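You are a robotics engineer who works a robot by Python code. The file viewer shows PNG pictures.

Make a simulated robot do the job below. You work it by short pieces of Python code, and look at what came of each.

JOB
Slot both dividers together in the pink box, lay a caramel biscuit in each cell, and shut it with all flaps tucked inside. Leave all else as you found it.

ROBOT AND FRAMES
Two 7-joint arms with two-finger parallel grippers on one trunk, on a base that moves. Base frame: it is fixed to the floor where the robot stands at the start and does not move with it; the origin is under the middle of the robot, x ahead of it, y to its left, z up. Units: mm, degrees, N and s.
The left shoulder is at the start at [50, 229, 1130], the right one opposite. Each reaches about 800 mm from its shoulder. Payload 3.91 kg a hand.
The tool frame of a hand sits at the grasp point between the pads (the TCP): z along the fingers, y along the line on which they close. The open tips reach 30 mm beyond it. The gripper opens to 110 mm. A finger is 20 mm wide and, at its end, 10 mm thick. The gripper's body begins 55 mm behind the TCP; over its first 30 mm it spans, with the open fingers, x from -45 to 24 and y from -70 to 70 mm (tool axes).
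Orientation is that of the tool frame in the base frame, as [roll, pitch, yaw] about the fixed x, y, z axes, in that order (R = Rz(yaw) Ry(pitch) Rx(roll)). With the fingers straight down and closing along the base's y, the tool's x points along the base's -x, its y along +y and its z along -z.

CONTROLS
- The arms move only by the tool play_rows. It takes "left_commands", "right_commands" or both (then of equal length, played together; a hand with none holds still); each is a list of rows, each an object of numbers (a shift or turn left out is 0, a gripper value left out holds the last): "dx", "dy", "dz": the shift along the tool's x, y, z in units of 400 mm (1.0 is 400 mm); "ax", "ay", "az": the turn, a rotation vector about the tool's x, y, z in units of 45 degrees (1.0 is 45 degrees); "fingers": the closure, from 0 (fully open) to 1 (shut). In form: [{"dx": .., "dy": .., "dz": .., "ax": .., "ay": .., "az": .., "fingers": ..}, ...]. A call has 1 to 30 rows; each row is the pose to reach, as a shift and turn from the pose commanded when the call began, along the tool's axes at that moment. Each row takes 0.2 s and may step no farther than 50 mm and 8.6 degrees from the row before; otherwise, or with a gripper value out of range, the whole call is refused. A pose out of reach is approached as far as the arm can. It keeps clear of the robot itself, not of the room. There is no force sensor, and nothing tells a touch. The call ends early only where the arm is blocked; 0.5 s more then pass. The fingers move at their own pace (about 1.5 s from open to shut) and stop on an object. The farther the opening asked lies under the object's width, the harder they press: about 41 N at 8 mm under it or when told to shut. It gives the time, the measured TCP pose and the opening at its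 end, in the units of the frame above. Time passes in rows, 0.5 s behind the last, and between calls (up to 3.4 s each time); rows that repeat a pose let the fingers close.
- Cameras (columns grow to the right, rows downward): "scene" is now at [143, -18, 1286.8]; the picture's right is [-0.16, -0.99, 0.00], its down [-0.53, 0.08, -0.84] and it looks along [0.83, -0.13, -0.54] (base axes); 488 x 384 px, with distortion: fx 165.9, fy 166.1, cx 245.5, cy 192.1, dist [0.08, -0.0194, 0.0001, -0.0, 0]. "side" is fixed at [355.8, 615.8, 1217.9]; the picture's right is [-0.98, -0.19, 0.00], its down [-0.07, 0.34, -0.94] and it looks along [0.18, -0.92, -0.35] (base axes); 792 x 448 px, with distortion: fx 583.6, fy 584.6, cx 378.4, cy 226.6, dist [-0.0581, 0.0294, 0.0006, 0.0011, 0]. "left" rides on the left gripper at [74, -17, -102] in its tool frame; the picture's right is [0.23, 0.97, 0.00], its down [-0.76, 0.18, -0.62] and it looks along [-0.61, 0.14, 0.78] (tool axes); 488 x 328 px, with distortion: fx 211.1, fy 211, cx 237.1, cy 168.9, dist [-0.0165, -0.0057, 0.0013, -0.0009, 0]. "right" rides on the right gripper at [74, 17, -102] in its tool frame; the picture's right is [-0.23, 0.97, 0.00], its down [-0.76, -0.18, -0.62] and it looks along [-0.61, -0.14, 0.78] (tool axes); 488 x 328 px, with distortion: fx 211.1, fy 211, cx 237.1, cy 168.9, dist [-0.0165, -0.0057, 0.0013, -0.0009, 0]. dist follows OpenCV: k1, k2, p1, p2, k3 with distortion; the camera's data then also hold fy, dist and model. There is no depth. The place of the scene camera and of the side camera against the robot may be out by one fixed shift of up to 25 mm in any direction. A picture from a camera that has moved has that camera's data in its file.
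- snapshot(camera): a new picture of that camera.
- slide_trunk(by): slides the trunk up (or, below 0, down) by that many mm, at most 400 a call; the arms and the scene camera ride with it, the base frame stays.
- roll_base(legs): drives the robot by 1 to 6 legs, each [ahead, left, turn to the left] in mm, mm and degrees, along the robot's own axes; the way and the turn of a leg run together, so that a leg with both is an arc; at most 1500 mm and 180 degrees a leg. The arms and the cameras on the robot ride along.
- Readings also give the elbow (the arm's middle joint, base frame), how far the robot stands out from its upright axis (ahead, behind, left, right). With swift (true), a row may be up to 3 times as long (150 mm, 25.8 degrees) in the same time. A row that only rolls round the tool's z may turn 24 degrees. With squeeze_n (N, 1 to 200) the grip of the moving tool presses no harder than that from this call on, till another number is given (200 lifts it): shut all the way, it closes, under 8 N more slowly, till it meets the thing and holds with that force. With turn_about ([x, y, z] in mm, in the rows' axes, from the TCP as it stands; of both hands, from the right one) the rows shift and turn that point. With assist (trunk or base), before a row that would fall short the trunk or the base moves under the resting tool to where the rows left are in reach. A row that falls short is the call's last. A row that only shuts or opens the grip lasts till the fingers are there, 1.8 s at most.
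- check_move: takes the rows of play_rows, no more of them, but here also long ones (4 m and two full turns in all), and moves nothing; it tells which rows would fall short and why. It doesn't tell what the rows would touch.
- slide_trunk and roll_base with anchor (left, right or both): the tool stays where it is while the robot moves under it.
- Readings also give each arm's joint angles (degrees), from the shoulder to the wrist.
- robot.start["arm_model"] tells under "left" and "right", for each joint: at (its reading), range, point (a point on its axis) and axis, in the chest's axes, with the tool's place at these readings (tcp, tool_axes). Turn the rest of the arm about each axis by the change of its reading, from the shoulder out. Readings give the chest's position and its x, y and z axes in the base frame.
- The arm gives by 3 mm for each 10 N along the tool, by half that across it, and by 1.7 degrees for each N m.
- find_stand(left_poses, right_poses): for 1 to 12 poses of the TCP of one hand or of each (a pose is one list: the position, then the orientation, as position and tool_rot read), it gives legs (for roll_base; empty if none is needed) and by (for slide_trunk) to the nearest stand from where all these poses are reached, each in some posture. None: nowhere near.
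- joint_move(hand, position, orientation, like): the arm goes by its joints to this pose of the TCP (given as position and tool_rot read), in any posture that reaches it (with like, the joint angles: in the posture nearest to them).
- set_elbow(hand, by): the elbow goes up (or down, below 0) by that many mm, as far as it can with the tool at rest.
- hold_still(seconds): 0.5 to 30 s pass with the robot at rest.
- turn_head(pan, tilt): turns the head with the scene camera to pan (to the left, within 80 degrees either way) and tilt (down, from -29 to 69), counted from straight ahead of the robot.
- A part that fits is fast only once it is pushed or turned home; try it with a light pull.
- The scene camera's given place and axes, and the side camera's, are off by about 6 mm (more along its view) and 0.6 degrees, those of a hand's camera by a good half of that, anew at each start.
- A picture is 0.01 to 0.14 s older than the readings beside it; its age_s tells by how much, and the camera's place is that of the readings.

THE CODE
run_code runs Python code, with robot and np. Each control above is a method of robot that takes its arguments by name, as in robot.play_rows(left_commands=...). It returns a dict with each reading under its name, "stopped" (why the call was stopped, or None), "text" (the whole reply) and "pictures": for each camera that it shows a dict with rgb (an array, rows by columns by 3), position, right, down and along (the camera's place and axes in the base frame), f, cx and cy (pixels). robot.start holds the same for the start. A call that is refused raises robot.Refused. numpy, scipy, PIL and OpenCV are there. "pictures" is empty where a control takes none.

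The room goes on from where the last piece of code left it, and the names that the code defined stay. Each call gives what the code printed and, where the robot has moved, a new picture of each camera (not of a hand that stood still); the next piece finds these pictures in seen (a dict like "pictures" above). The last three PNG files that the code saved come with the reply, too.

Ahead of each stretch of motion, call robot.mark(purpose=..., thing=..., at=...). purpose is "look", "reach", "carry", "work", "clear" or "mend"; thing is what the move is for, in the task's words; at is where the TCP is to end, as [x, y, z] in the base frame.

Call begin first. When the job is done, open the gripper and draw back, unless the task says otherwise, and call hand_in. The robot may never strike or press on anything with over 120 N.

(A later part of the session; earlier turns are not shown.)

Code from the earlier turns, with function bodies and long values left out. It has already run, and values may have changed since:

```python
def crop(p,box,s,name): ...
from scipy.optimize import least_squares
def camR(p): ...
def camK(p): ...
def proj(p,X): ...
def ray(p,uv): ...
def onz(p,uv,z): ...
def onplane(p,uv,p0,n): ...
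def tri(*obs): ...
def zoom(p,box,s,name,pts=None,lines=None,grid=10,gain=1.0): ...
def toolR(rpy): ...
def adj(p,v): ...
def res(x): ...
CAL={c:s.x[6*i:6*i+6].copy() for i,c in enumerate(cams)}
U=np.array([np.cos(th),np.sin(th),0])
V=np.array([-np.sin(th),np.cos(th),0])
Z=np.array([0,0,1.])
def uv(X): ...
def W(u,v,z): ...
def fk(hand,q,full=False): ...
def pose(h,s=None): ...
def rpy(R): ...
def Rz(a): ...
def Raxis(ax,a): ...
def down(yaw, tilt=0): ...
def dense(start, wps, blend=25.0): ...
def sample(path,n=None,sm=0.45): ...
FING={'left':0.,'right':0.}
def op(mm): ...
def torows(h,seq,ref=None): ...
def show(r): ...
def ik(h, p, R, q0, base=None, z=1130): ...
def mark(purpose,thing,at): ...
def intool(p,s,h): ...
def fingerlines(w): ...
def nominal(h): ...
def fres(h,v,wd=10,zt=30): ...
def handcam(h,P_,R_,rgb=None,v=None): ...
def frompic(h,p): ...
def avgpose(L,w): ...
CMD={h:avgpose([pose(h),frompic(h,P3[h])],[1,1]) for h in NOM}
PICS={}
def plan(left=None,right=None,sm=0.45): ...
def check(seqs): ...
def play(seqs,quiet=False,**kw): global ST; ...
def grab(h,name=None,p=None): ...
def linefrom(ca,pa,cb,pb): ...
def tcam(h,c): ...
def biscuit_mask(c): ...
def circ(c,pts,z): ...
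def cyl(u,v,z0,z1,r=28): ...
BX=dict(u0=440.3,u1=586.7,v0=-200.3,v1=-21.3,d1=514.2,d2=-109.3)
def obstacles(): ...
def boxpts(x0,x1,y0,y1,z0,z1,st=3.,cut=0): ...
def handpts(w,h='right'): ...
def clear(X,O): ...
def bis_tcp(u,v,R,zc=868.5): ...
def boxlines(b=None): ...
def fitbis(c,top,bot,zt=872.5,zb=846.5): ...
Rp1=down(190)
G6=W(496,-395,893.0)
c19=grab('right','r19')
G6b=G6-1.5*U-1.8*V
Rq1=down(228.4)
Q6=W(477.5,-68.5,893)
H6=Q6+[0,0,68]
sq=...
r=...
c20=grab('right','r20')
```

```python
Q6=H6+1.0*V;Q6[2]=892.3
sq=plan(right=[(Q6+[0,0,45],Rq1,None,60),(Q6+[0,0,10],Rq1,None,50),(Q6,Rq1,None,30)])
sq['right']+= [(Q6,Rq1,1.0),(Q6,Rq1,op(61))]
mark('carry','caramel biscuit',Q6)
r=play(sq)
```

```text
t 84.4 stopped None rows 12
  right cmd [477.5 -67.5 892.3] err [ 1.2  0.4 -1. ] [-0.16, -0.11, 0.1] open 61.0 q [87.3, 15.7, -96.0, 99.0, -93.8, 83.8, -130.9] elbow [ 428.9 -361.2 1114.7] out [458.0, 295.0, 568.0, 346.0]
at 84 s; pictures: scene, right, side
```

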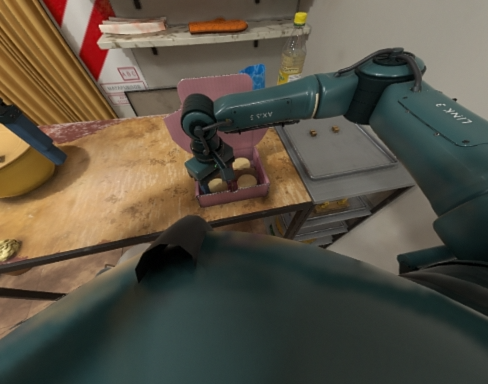

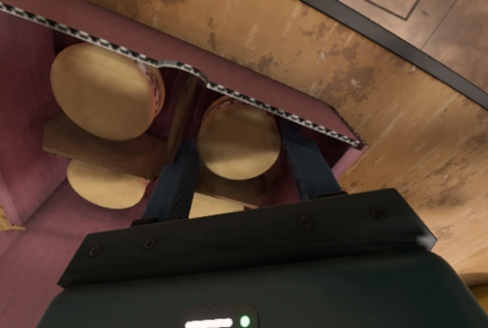

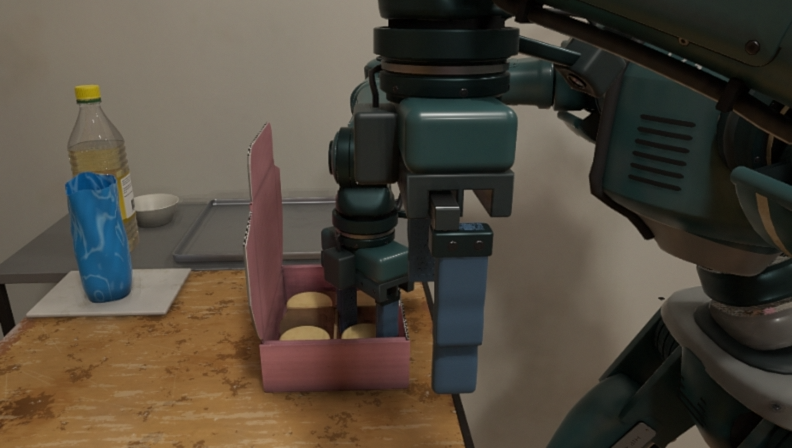

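```python
c21=grab('right','r21')
zoom(PICS['scene19'],(155,60,285,215),7.5,'a.png',gain=1.3)
zoom(PICS['side19'],(235,115,300,350),5,'b.png',gain=1.5)
zoom(PICS['r8'],(300,100,488,328),5,'c.png',gain=1.4)
```

```text
at 84 s; pictures: a.png, b.png, c.png
```

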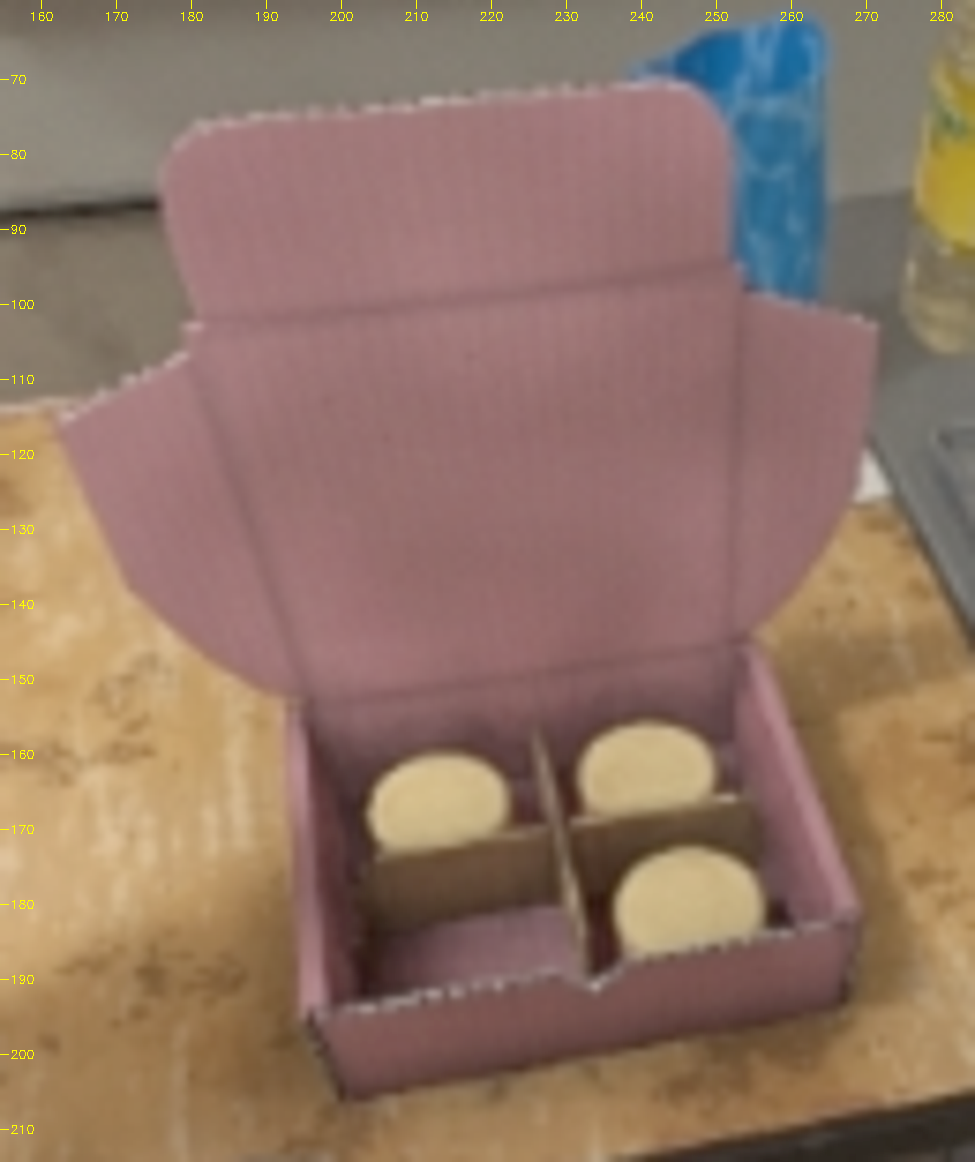

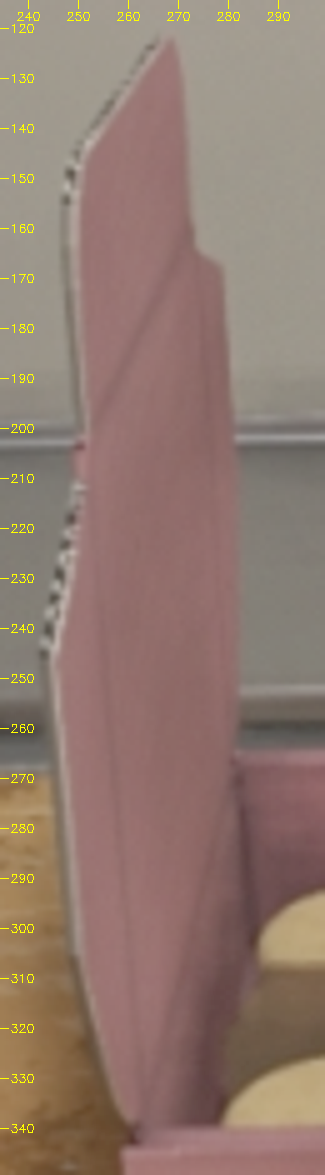

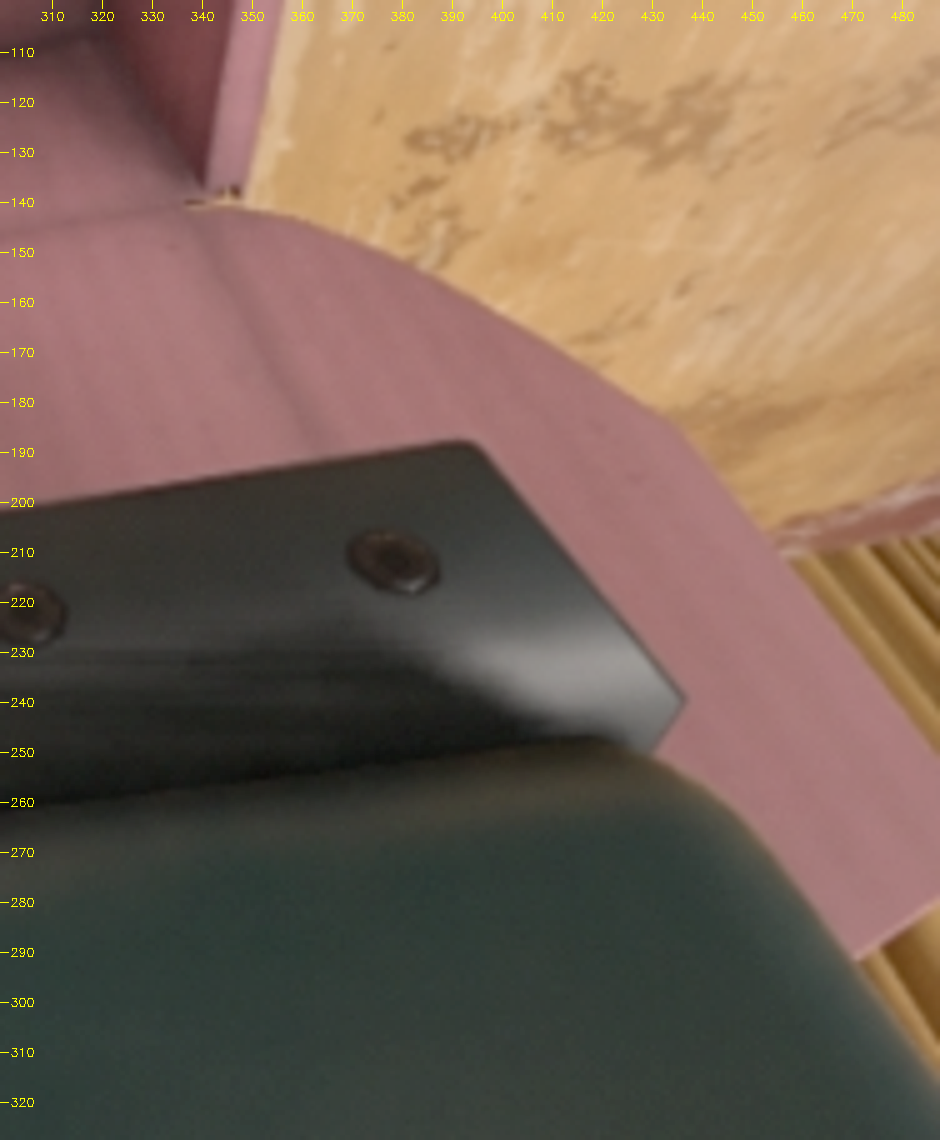

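```python
corn=dict(A=W(435.5,-209.5,899.5),B=W(436.5,-11,899.5),C=W(588,-11,899.5),D=W(587.5,-209.5,899.5),Ab=W(436,-209,842),Bb=W(437,-11.5,842),Cb=W(588,-11.5,842),X=W(513.6,-110.5,889))
def fitcam(p,pairs,prior):
    f=lambda v:np.r_[np.concatenate([(proj(adj(p,v),X)[0]-u_)/0.6 for X,u_ in pairs]),(v-prior[0])/prior[1]]
    s=least_squares(f,prior[0]);return adj(p,s.x),s.x,s.fun[:-6]*0.6
scn,SCV,e=fitcam(PICS['scene19'],[(corn['A'],(269,181)),(corn['B'],(194.5,195)),(corn['C'],(192.5,153.3)),(corn['D'],(255.5,146)),(corn['Ab'],(267.5,193.3)),(corn['Bb'],(200.3,206.3)),(corn['X'],(229.2,169.7))],(np.r_[CAL['scene'][:3]+[0,0,-3],0,0,0],np.r_[5,5,5,.4,.4,.4]))
print(SCV,e)
sdn,SDV,e=fitcam(PICS['side19'],[(corn['A'],(396,262.5)),(corn['B'],(409.2,339.5)),(corn['C'],(259.3,344)),(corn['D'],(281.5,264.5)),(corn['Bb'],(407.5,387)),(corn['Cb'],(264,391)),(corn['X'],(336.2,307))],(CAL['side']+[0,0,-3,0,0,0],np.r_[4,4,4,.2,.2,.2]))
print(SDV,e)
for n,a,b in [('lid corner L',(179.5,102.7),(251,203)),('flapL top root',(179.5,107),(251,211)),('flapL tip',(162.3,116.3),(244.5,245)),('flapL knee',(171.5,137.5),(250,305)),('lid corner R',(253.3,95),(272.5,160)),('flapR tip',(271.5,102.7),(279,167.5)),('tuck R top',(246,71),(267.5,122))]:
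    X,e=tri((scn,a),(sdn,b));print(n,uv(X),e)
pl=(W(587.5,0,900),U)
print('scene on plane',uv(onplane(scn,[(162.3,116.3),(171.5,137.5),(180,145.5),(189,151.5),(179.5,107),(179.5,102.7),(181.3,102.5),(175.8,85),(182,76.3),(246,70.8),(252.3,80),(252,95),(253.5,98.3),(271.5,102.7),(269,125),(262,137),(254,144.5),(182,113),(193.5,148),(253.3,110),(252,143)],*pl)))
print('r8',uv(onplane(PICS['r8'],[(340,140.7),(352,142),(362,144),(380,152),(400,162),(420,175),(434,184.5),(458,212),(487,250),(471,291.5),(487,279),(337,143),(364,190)],W(586,0,900),U)))
```

```text
[-7.6 -3.4 13.4  0.1 -0.1 -0.3] [ 0.5  1.   0.3 -0.2 -0.2  0.7  0.2 -1.  -0.5  0.4 -0.2 -0.6 -0.2 -0.4]
[ 0.3 -8.  -1.2 -0.  -0.2  0.2] [-0.6 -0.6 -0.4  1.   0.8  0.4  0.  -0.1  0.   0.2  0.5  0.4 -0.5 -1.6]
lid corner L [[ 587.9  -23.  1047.8]] [[0.1, 0.9], [-0.9, -1.6]]
flapL top root [[ 587.5  -20.2 1039.8]] [[0.0, 0.3], [-0.4, -0.6]]
flapL tip [[ 587.4   24.4 1022.9]] [[0.0, 0.1], [-0.1, -0.2]]
flapL knee [[587.3  25.5 964.2]] [[-0.0, 0.1], [-0.2, -0.3]]
lid corner R [[ 588.9 -195.6 1047.1]] [[-0.1, 1.0], [-0.7, -1.5]]
flapR tip [[ 587.6 -244.  1024.6]] [[-0.1, 0.7], [-0.6, -1.1]]
tuck R top [[ 589.1 -177.6 1096.6]] [[-0.0, 1.0], [-0.5, -1.3]]
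scene on plane [[ 587.5   24.4 1023. ]
 [ 587.5   25.4  964.4]
 [ 587.5   13.1  935.9]
 [ 587.5   -4.4  910.9]
 [ 587.5  -20.4 1040.6]
 [ 587.5  -23.5 1049.9]
 [ 587.5  -27.5 1050. ]
 [ 587.5  -28.  1084.9]
 [ 587.5  -45.2 1099.2]
 [ 587.5 -177.4 1099.3]
 [ 587.5 -191.7 1081.2]
 [ 587.5 -192.1 1050.3]
 [ 587.5 -196.1 1042.5]
 [ 587.5 -244.  1026.4]
 [ 587.5 -245.3  964.2]
 [ 587.5 -227.8  926.6]
 [ 587.5 -203.7  902.6]
 [ 587.5  -21.4 1026.4]
 [ 587.5  -20.2  921.4]
 [ 587.5 -196.8 1013.8]
 [ 587.5 -196.9  909.6]]
r8 [[ 586.   -21.6  903. ]
 [ 586.   -12.6  907.6]
 [ 586.    -5.9  912.4]
 [ 586.     3.4  925.4]
 [ 586.    12.1  939.5]
 [ 586.    18.5  954.6]
 [ 586.    22.4  964.5]
 [ 586.    23.5  987.3]
 [ 586.    23.2 1012.5]
 [ 586.     1.4 1031.5]
 [ 586.    12.9 1027. ]
 [ 586.   -25.1  905.2]
 [ 586.   -24.1  959.3]]
at 84 s; pictures: none, as the robot has not moved
```

```python
LID=dict(u=588.5,z=900.,vL=-23.3,vR=-197.0,L=148.)
def flap_pose(h,fold,s_tip=116.,d=28.,off=(0,0,0)):
    sg=1 if h=='left' else -1
    vc=LID['vL'] if h=='left' else LID['vR']
    a=np.radians(fold);dirv=sg*np.cos(a)*V-np.sin(a)*U
    P_=W(LID['u'],vc,LID['z']+s_tip+30)+d*dirv+W(*off)
    yaw=np.degrees(np.arctan2(-dirv[1],-dirv[0]))
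    return P_,down(yaw)
pR,RR=flap_pose('right',0);pL_,RL_=flap_pose('left',0)
p0=CMD['right'][0]
wr=[(p0+[0,0,28],Rq1,None,60),(p0+[0,0,75],down(222),None,130),(W(490,-190,1040),down(160),op(30),200),(W(530,-227,1082),down(120),None,200),(pR+[0,0,36],RR,None,150)]
wl=[(W(500,90,1085),down(-125),op(60),200),(pL_+[0,0,36],RL_,op(30),150)]
sq=plan(left=wl,right=wr);print(len(sq['right']),check(sq))
full={h:sq[h][3::4]+[sq[h][-1]]+[(*flap_pose(h,f),0.9) for f in range(0,131,10)] for h in sq}
print(len(full['left']),check(full))
for h,q in (('right',[95,25,-90,85,-85,100,-20]),('left',[100,20,-90,85,-80,100,-20])):
    for f in (0,60,120):
        qq,e,pts=ik(h,*flap_pose(h,f),np.array(q,float),z=1128);print(h,f,qq,round(e,1),uv(pts[3]))
```

```text
22 every row is in reach
20 left hand would fall short: row 17, 18, 19, 20 (row 17: joint 7 at its end (1 is at the shoulder); short by 2.0 mm and 111.0 degrees; another posture of the arm reaches the last pose; with assist the robot looks for a place from which the rows are in reach)
right hand would fall short: row 13, 14, 15, 16, 17, 18, 19, 20 (row 13: joint 7 at its end (1 is at the shoulder); short by 4.0 mm and 160.0 degrees; another posture of the arm reaches the last pose; with assist the robot looks for a place from which the rows are in reach)
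right 0 [ 99.6  32.2 -84.8  83.2 -83.  101.2 -37.8] 0.0 [[ 392.9 -445.1 1175.4]]
right 60 [101.6  33.1 -86.9  89.4 -80.3  99.4  27.4] 0.0 [[ 388.8 -449.5 1183.5]]
right 120 [104.8  29.  -91.4  87.7 -77.3  96.2  89.4] 0.0 [[ 395.8 -429.4 1199. ]]
left 0 [101.5  19.5 -87.5  76.9 -80.8  98.5 -31.8] 0.0 [[ 415.5  246.1 1188.4]]
left 60 [104.1  19.9 -90.5  82.5 -77.4  96.   33.1] 0.0 [[ 412.2  247.8 1200.5]]
left 120 [108.   15.  -96.2  79.2 -72.7  91.9  93.4] 0.0 [[ 413.2  222.3 1220. ]]
at 84 s; pictures: scene, side
```

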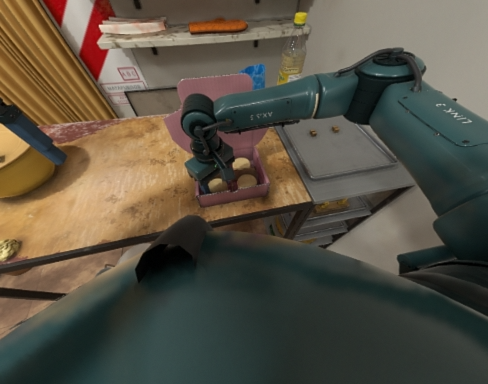

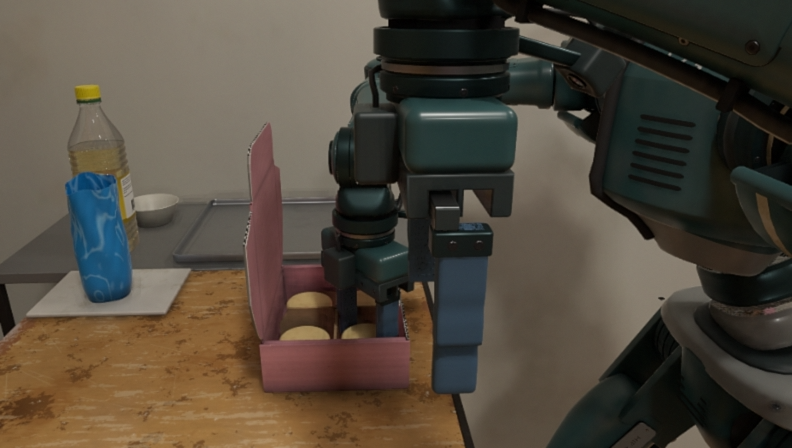

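```python
mark('reach','side flaps of the pink box',pR+[0,0,36])
r=play(sq)
```

```text
t 89.4 stopped None rows 22
  left cmd [ 588.5    4.7 1082. ] err [0.9 1.2 1.3] [0.0, 0.1, 0.0] open 30.8 q [110.0, 18.2, -95.1, 73.5, -72.1, 96.6, -34.6] elbow [ 403.6  238.9 1234.3] out [574.0, 295.0, 372.0, 435.0]
  right cmd [ 588.5 -225.  1082. ] err [ 2.3 -0.2  0.1] [0.1, -0.0, -0.2] open 30.1 q [107.4, 31.1, -91.1, 80.0, -76.5, 100.2, -39.7] elbow [ 387.7 -435.8 1211.8] out [574.0, 295.0, 372.0, 435.0]
at 89 s; pictures: scene, right, left, side
```

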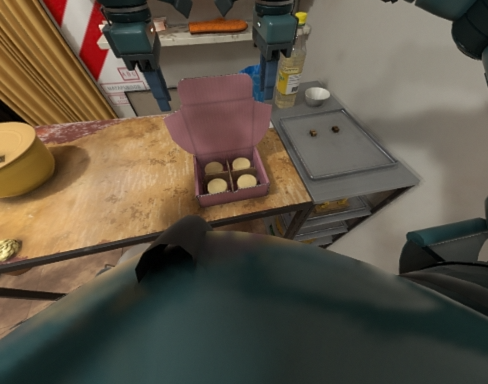

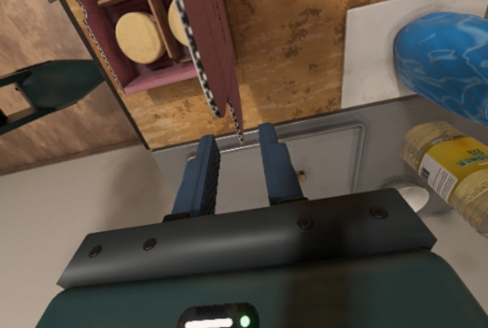

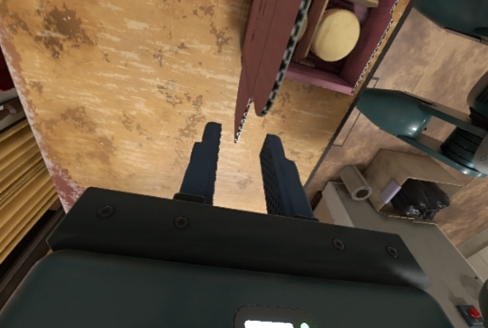

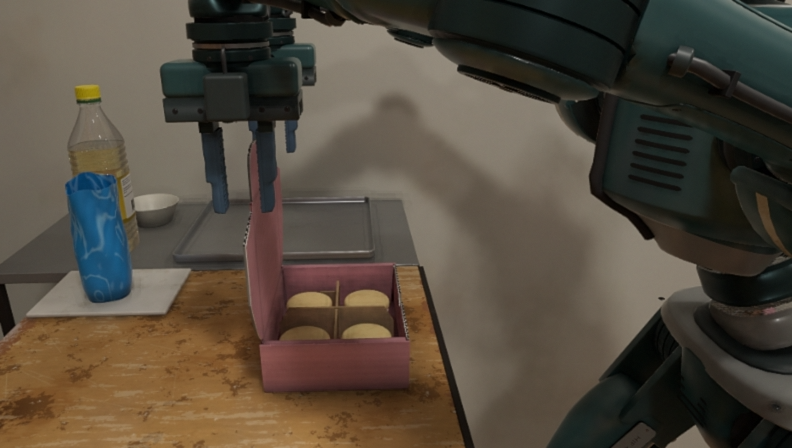

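```python
cr=grab('right','r22');cl=grab('left','l22');PICS['side22']=seen['side'];PICS['scene22']=seen['scene']
print(uv(cr['tcp'][0]),uv(cl['tcp'][0]))
def lidlines(theta=90,fL=0,fR=0,fT=0):
    t=np.radians(theta);S=-np.cos(t)*U+np.sin(t)*Z;N=-np.sin(t)*U-np.cos(t)*Z  # N: inward normal
    H=lambda v:W(LID['u'],v,LID['z']);L=LID['L']
    out=[[H(LID['vL']),H(LID['vL'])+L*S,H(LID['vR'])+L*S,H(LID['vR'])]]
    for vc,sg,f in((LID['vL'],1,fL),(LID['vR'],-1,fR)):
        a=np.radians(f);D=sg*np.cos(a)*V+np.sin(a)*N
        out.append([H(vc)+s*S+d*D for s,d in[(3,2),(12.4,18),(25.4,27),(39.5,36),(64.5,47),(123,47.5),(141,2)]])
    a=np.radians(fT);D=np.cos(a)*S+np.sin(a)*N
    out.append([H(v)+L*S+d*D for v,d in[(-28,0),(-28,35),(-33,46),(-45,50.5),(-176,50.5),(-187,46),(-192,35),(-192,0)]])
    return out
zoom(cr,(170,40,300,170),8,'a.png',gain=1.5,lines=lidlines())
zoom(cl,(190,40,320,170),8,'b.png',gain=1.5,lines=lidlines())
zoom(cr,(60,0,240,110),6,'c.png',gain=1.6)
```

```text
[[ 589.3 -225.2 1082.2]] [[ 588.7    5.5 1082.6]]
at 89 s; pictures: a.png, b.png, c.png
```

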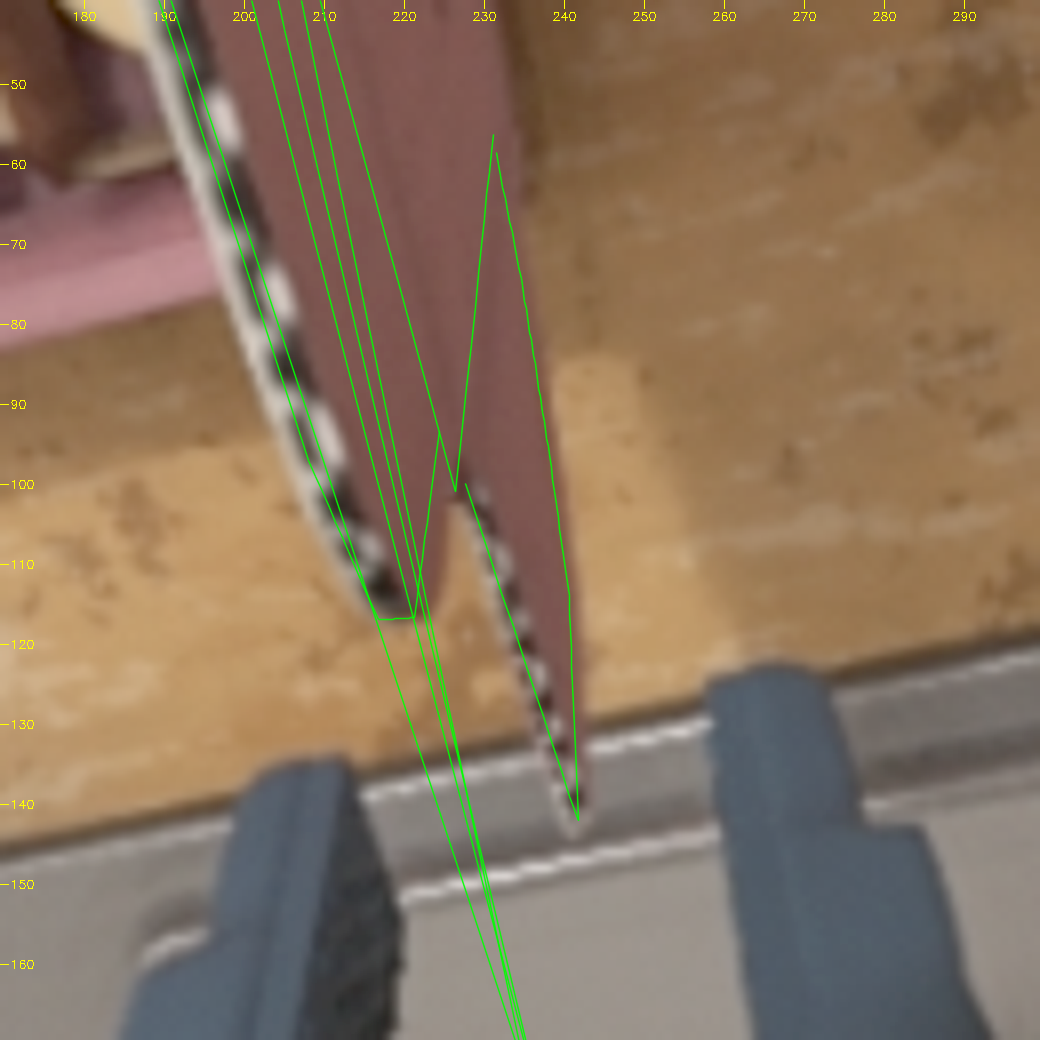

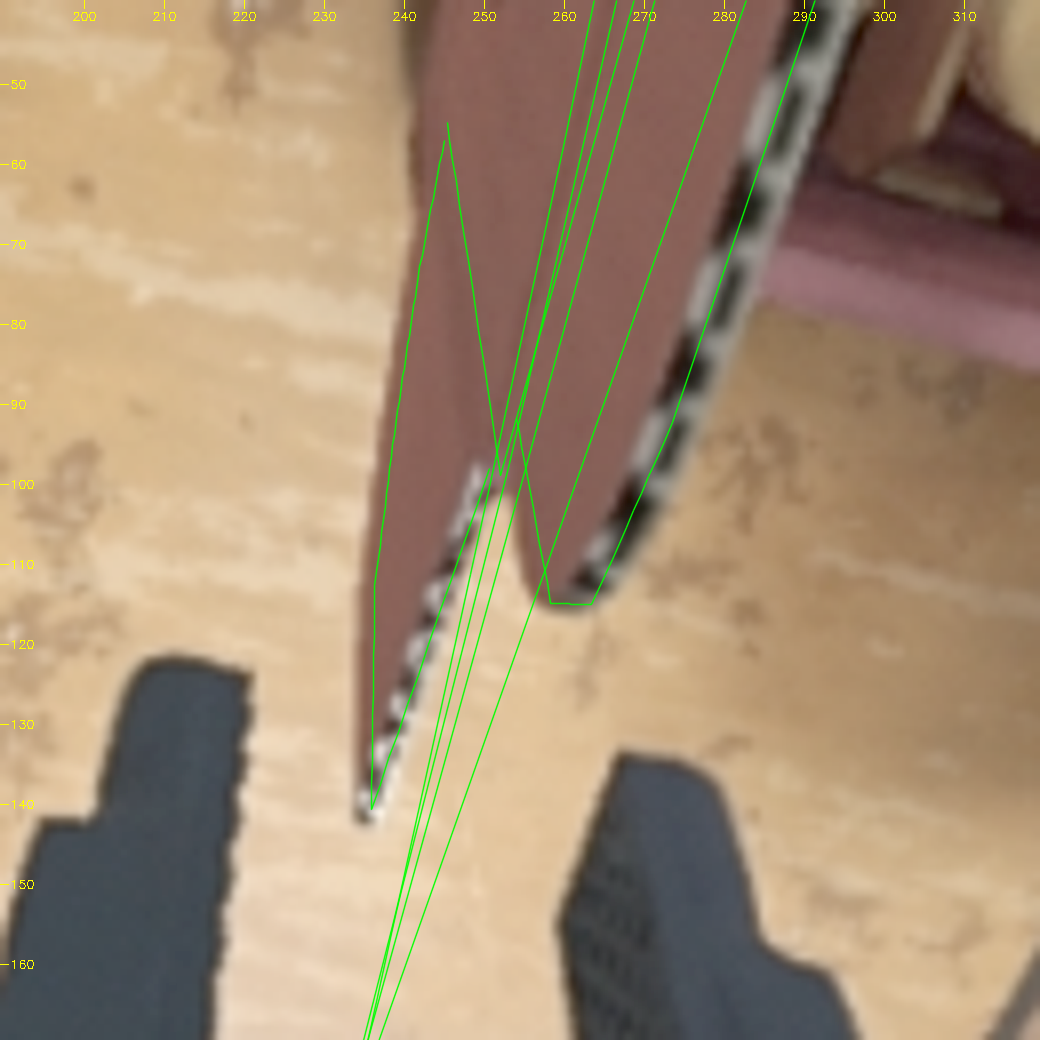

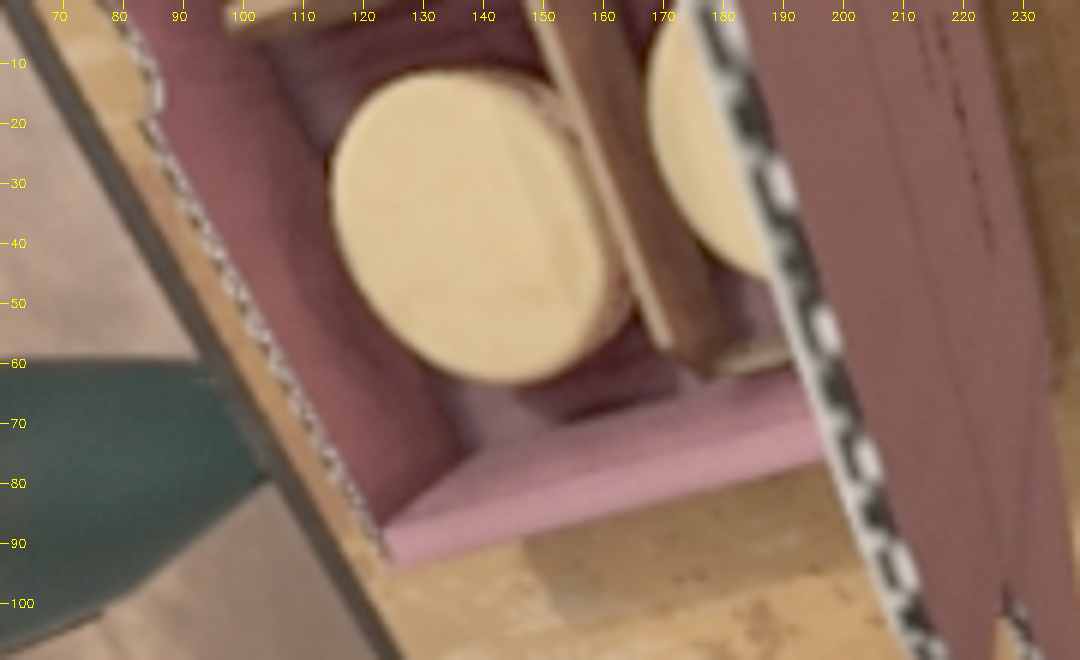

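```python
OFF={'right':(-0.6,0.2,0),'left':(0,-0.5,-0.3)}
FP=lambda h,f,**k:flap_pose(h,f,off=OFF[h],**k)
sq=plan(left=[(FP('left',0)[0]+[0,0,14],FP('left',0)[1],op(20),70),(*FP('left',0),op(12),50)],right=[(FP('right',0)[0]+[0,0,14],FP('right',0)[1],op(20),70),(*FP('right',0),op(12),50)])
for h in sq: sq[h].append((*FP(h,0),op(6)))
mark('reach','side flaps of the pink box',FP('right',0)[0])
r=play(sq)
def arc(fn,a0,a1,step=5,f=None,sp=200):
    n=max(1,int(np.ceil(abs(a1-a0)/step)));return [(*fn(a),f,sp) for a in np.linspace(a0,a1,n+1)[1:]]
sq=plan(left=arc(lambda a:FP('left',a),0,115),right=arc(lambda a:FP('right',a),0,115))
print(len(sq['left']),check(sq))
```

```text
t 91.8 stopped None rows 7
  left cmd [ 588.5    4.2 1045.7] err [ 0.5  0.  -1.3] [0.1, 0.1, 0.0] open 6.0 q [106.7, 19.2, -96.5, 76.6, -74.4, 92.9, -33.2] elbow [ 408.2  244.4 1214.3] out [573.0, 295.0, 377.0, 442.0]
  right cmd [ 587.9 -224.8 1046. ] err [ 1.  -1.   1.2] [0.1, -0.1, -0.2] open 6.3 q [104.2, 32.4, -92.2, 83.3, -78.7, 96.6, -38.4] elbow [ 386.8 -442.7 1197.9] out [573.0, 295.0, 377.0, 442.0]
18 every row is in reach
at 92 s; pictures: scene, right, left, side
```

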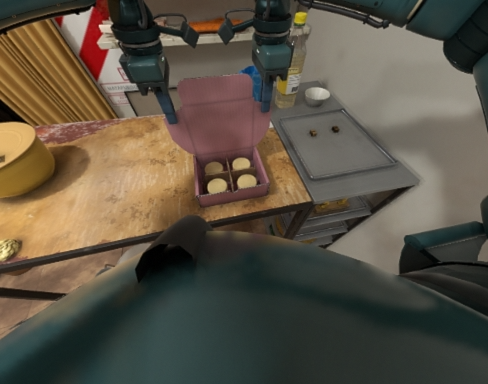

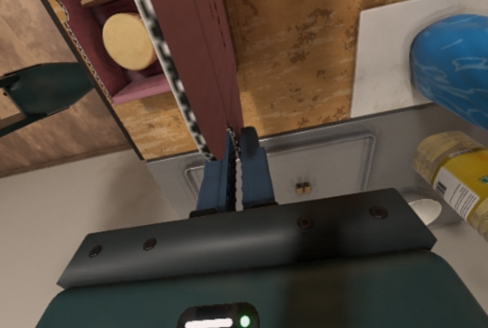

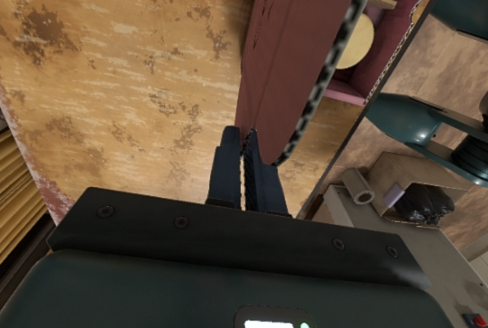

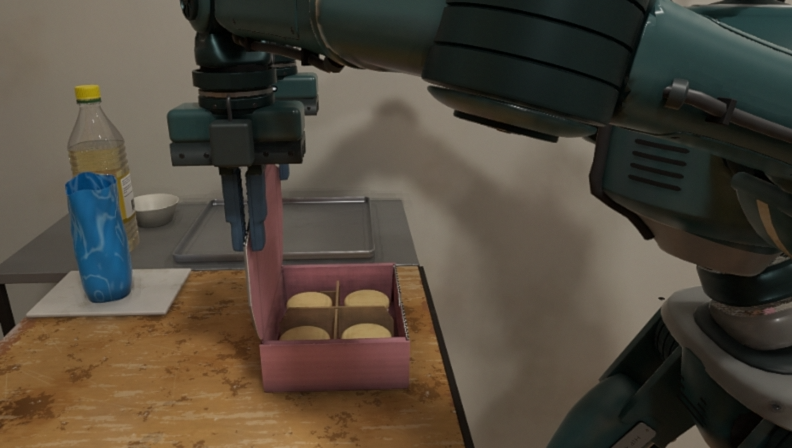

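```python
mark('work','side flaps of the pink box',FP('right',115)[0])
r=play(sq)
```

```text
t 96.0 stopped None rows 18
  left cmd [ 563.1  -35.6 1045.7] err [-0.5  1.5  0.2] [-0.19, -0.31, 0.2] open 6.2 q [114.5, 14.5, -106.4, 80.5, -65.0, 84.6, 86.4] elbow [ 404.6  219.3 1254.8] out [575.0, 295.0, 356.0, 428.0]
  right cmd [ 562.5 -185.  1046. ] err [-0.8  0.  -0.1] [-0.22, -0.01, -0.3] open 6.3 q [110.5, 28.8, -100.3, 88.4, -72.3, 90.6, 83.4] elbow [ 387.7 -428.9 1227.4] out [575.0, 295.0, 356.0, 428.0]
at 96 s; pictures: scene, right, left, side
```

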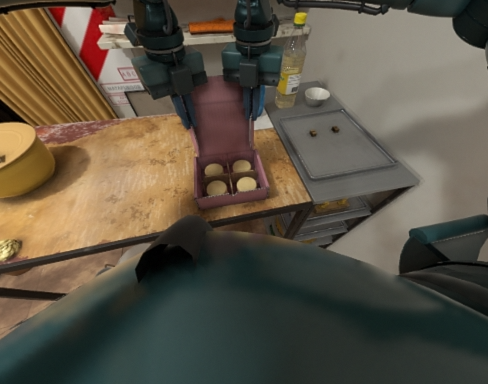

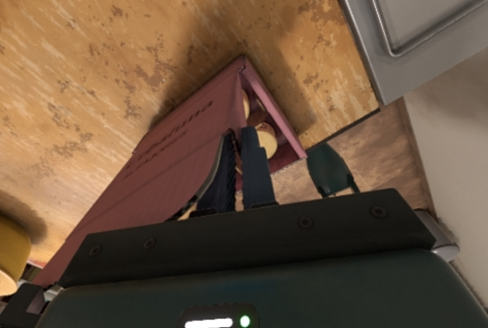

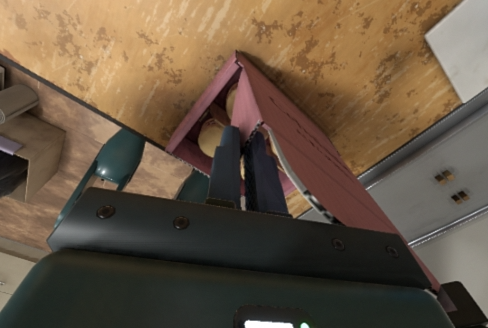

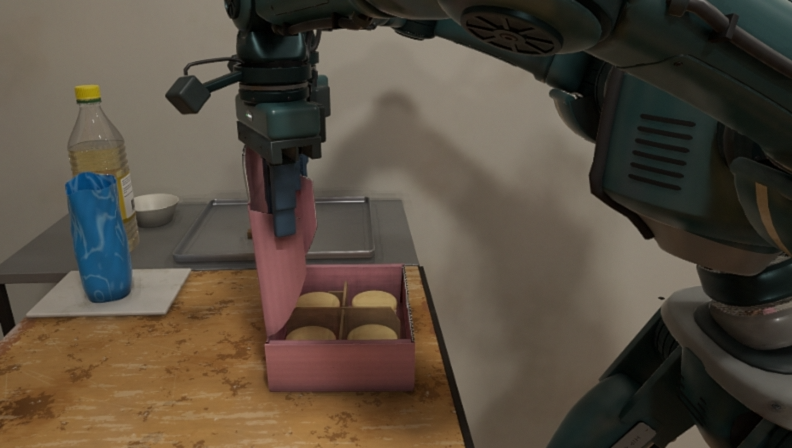

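```python
cr=grab('right','r23');cl=grab('left','l23');PICS['side23']=seen['side'];PICS['scene23']=seen['scene']
zoom(seen['side'],(225,120,430,400),4.2,'a.png',gain=1.5)
zoom(cr,(140,40,320,230),6,'b.png',gain=1.7)
zoom(seen['scene'],(160,60,290,215),7,'c.png',gain=1.4)
```

```text
at 96 s; pictures: a.png, b.png, c.png
```

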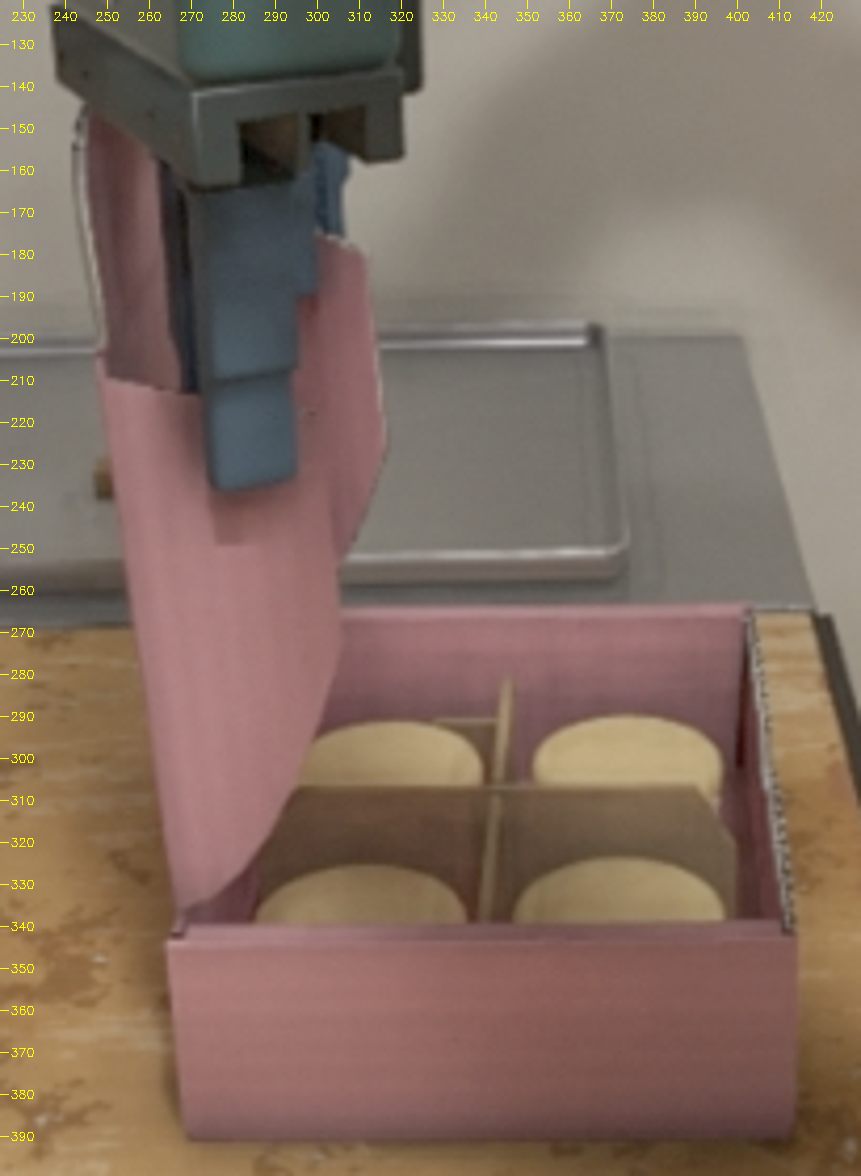

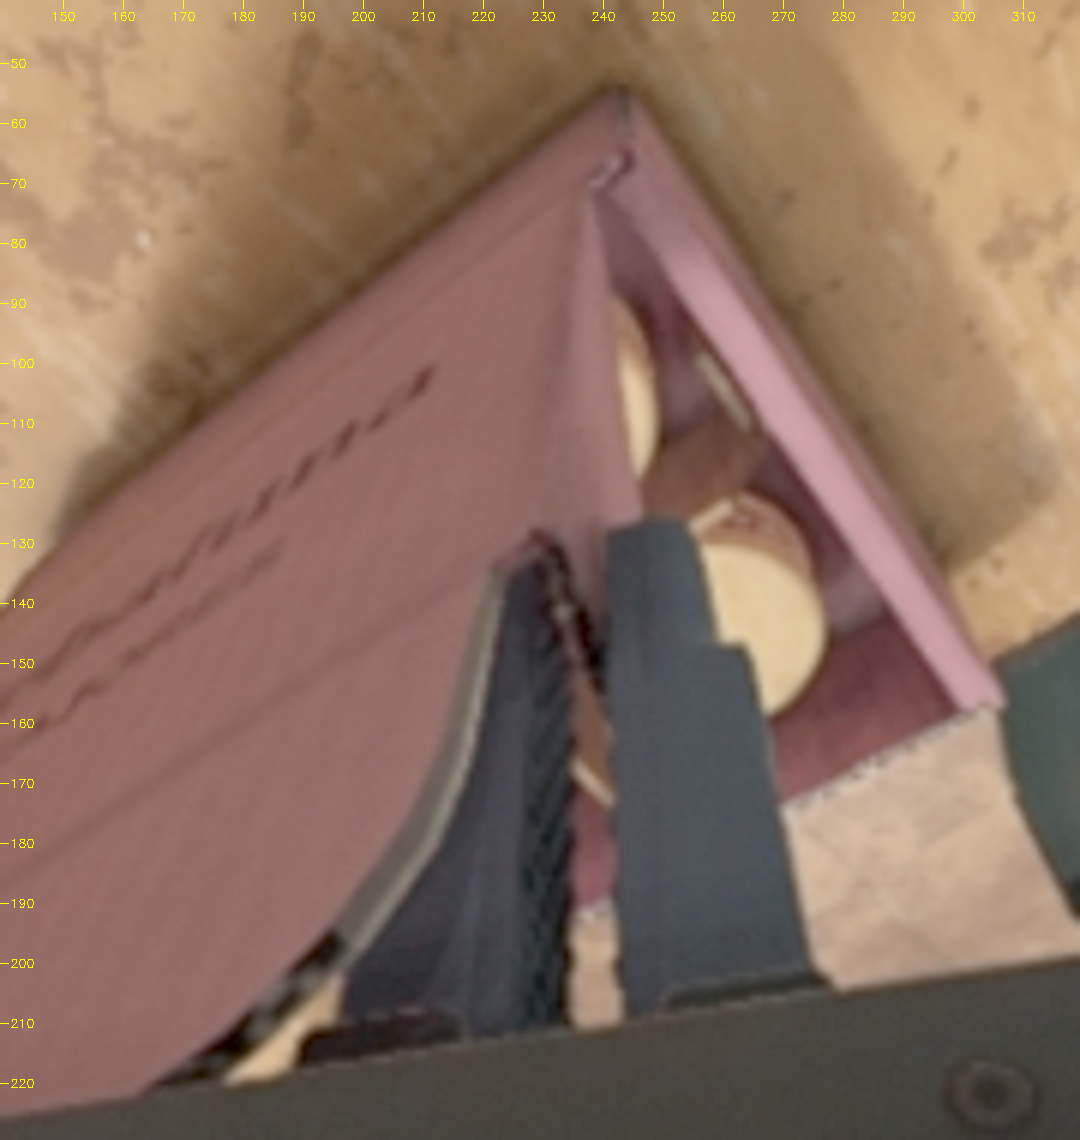

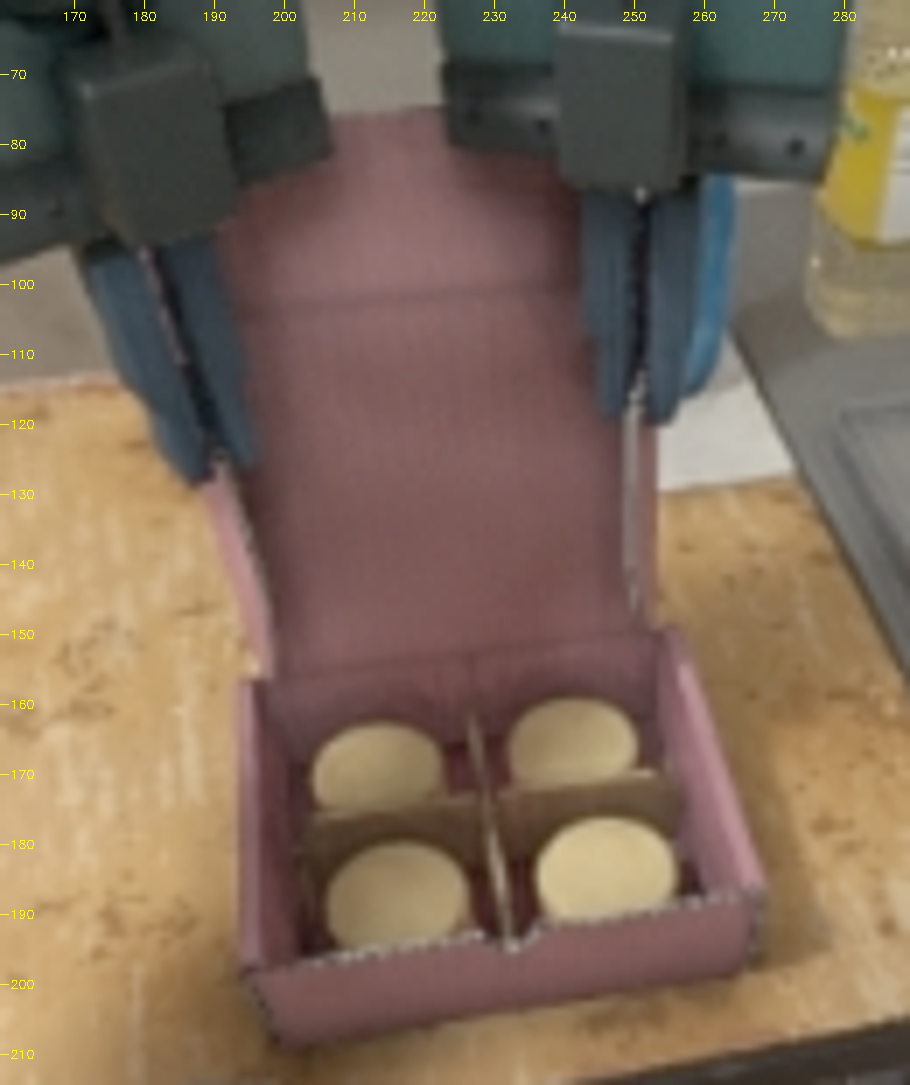

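```python
mark('clear','side flaps of the pink box',FP('right',90)[0])
w={h:[(*FP(h,a),op(6+28*(115-a)/25),200) for a in (110,105,100,95,90)] for h in('left','right')}
r=play(plan(**w))
```

```text
t 97.9 stopped None rows 6
  left cmd [ 560.5  -23.8 1045.7] err [0.5 0.8 0.5] [0.0, 0.2, -0.1] open 34.1 q [112.6, 16.7, -103.6, 81.7, -67.4, 87.0, 61.4] elbow [ 402.7  232.6 1243.5] out [590.0, 295.0, 366.0, 439.0]
  right cmd [ 559.9 -196.8 1046. ] err [-0.3 -0.4 -0.2] [0.1, -0.3, -0.1] open 34.0 q [108.9, 31.5, -97.9, 90.2, -74.1, 91.9, 58.3] elbow [ 383.3 -441.  1221. ] out [590.0, 295.0, 366.0, 439.0]
at 98 s; pictures: scene, right, left, side
```

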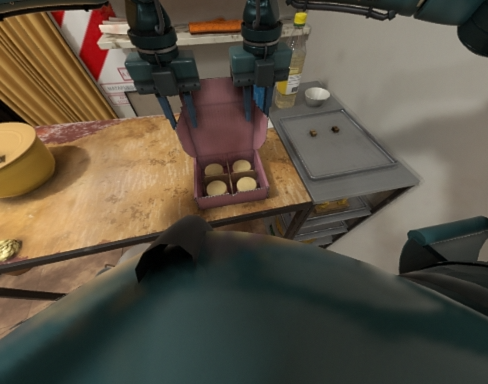

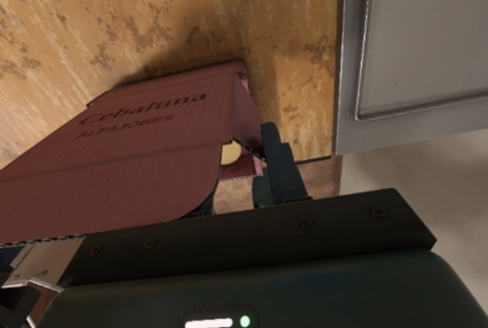

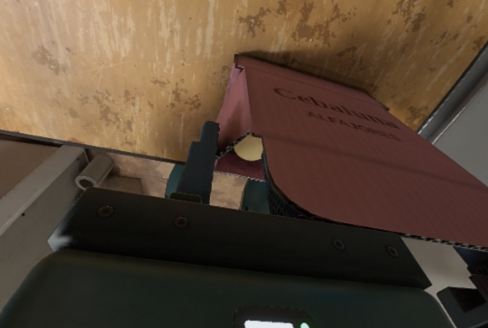

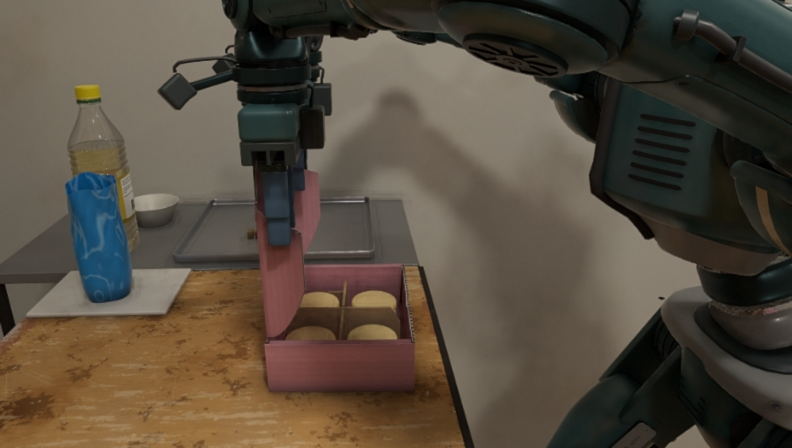

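```python
cr=grab('right','r24');cl=grab('left','l24');PICS['side24']=seen['side'];PICS['scene24']=seen['scene']
zoom(cr,(150,40,330,230),6,'a.png',gain=1.7)
zoom(cl,(150,40,330,230),6,'b.png',gain=1.7)
zoom(seen['scene'],(160,60,290,215),7,'c.png',gain=1.4)
```

```text
at 98 s; pictures: a.png, b.png, c.png
```

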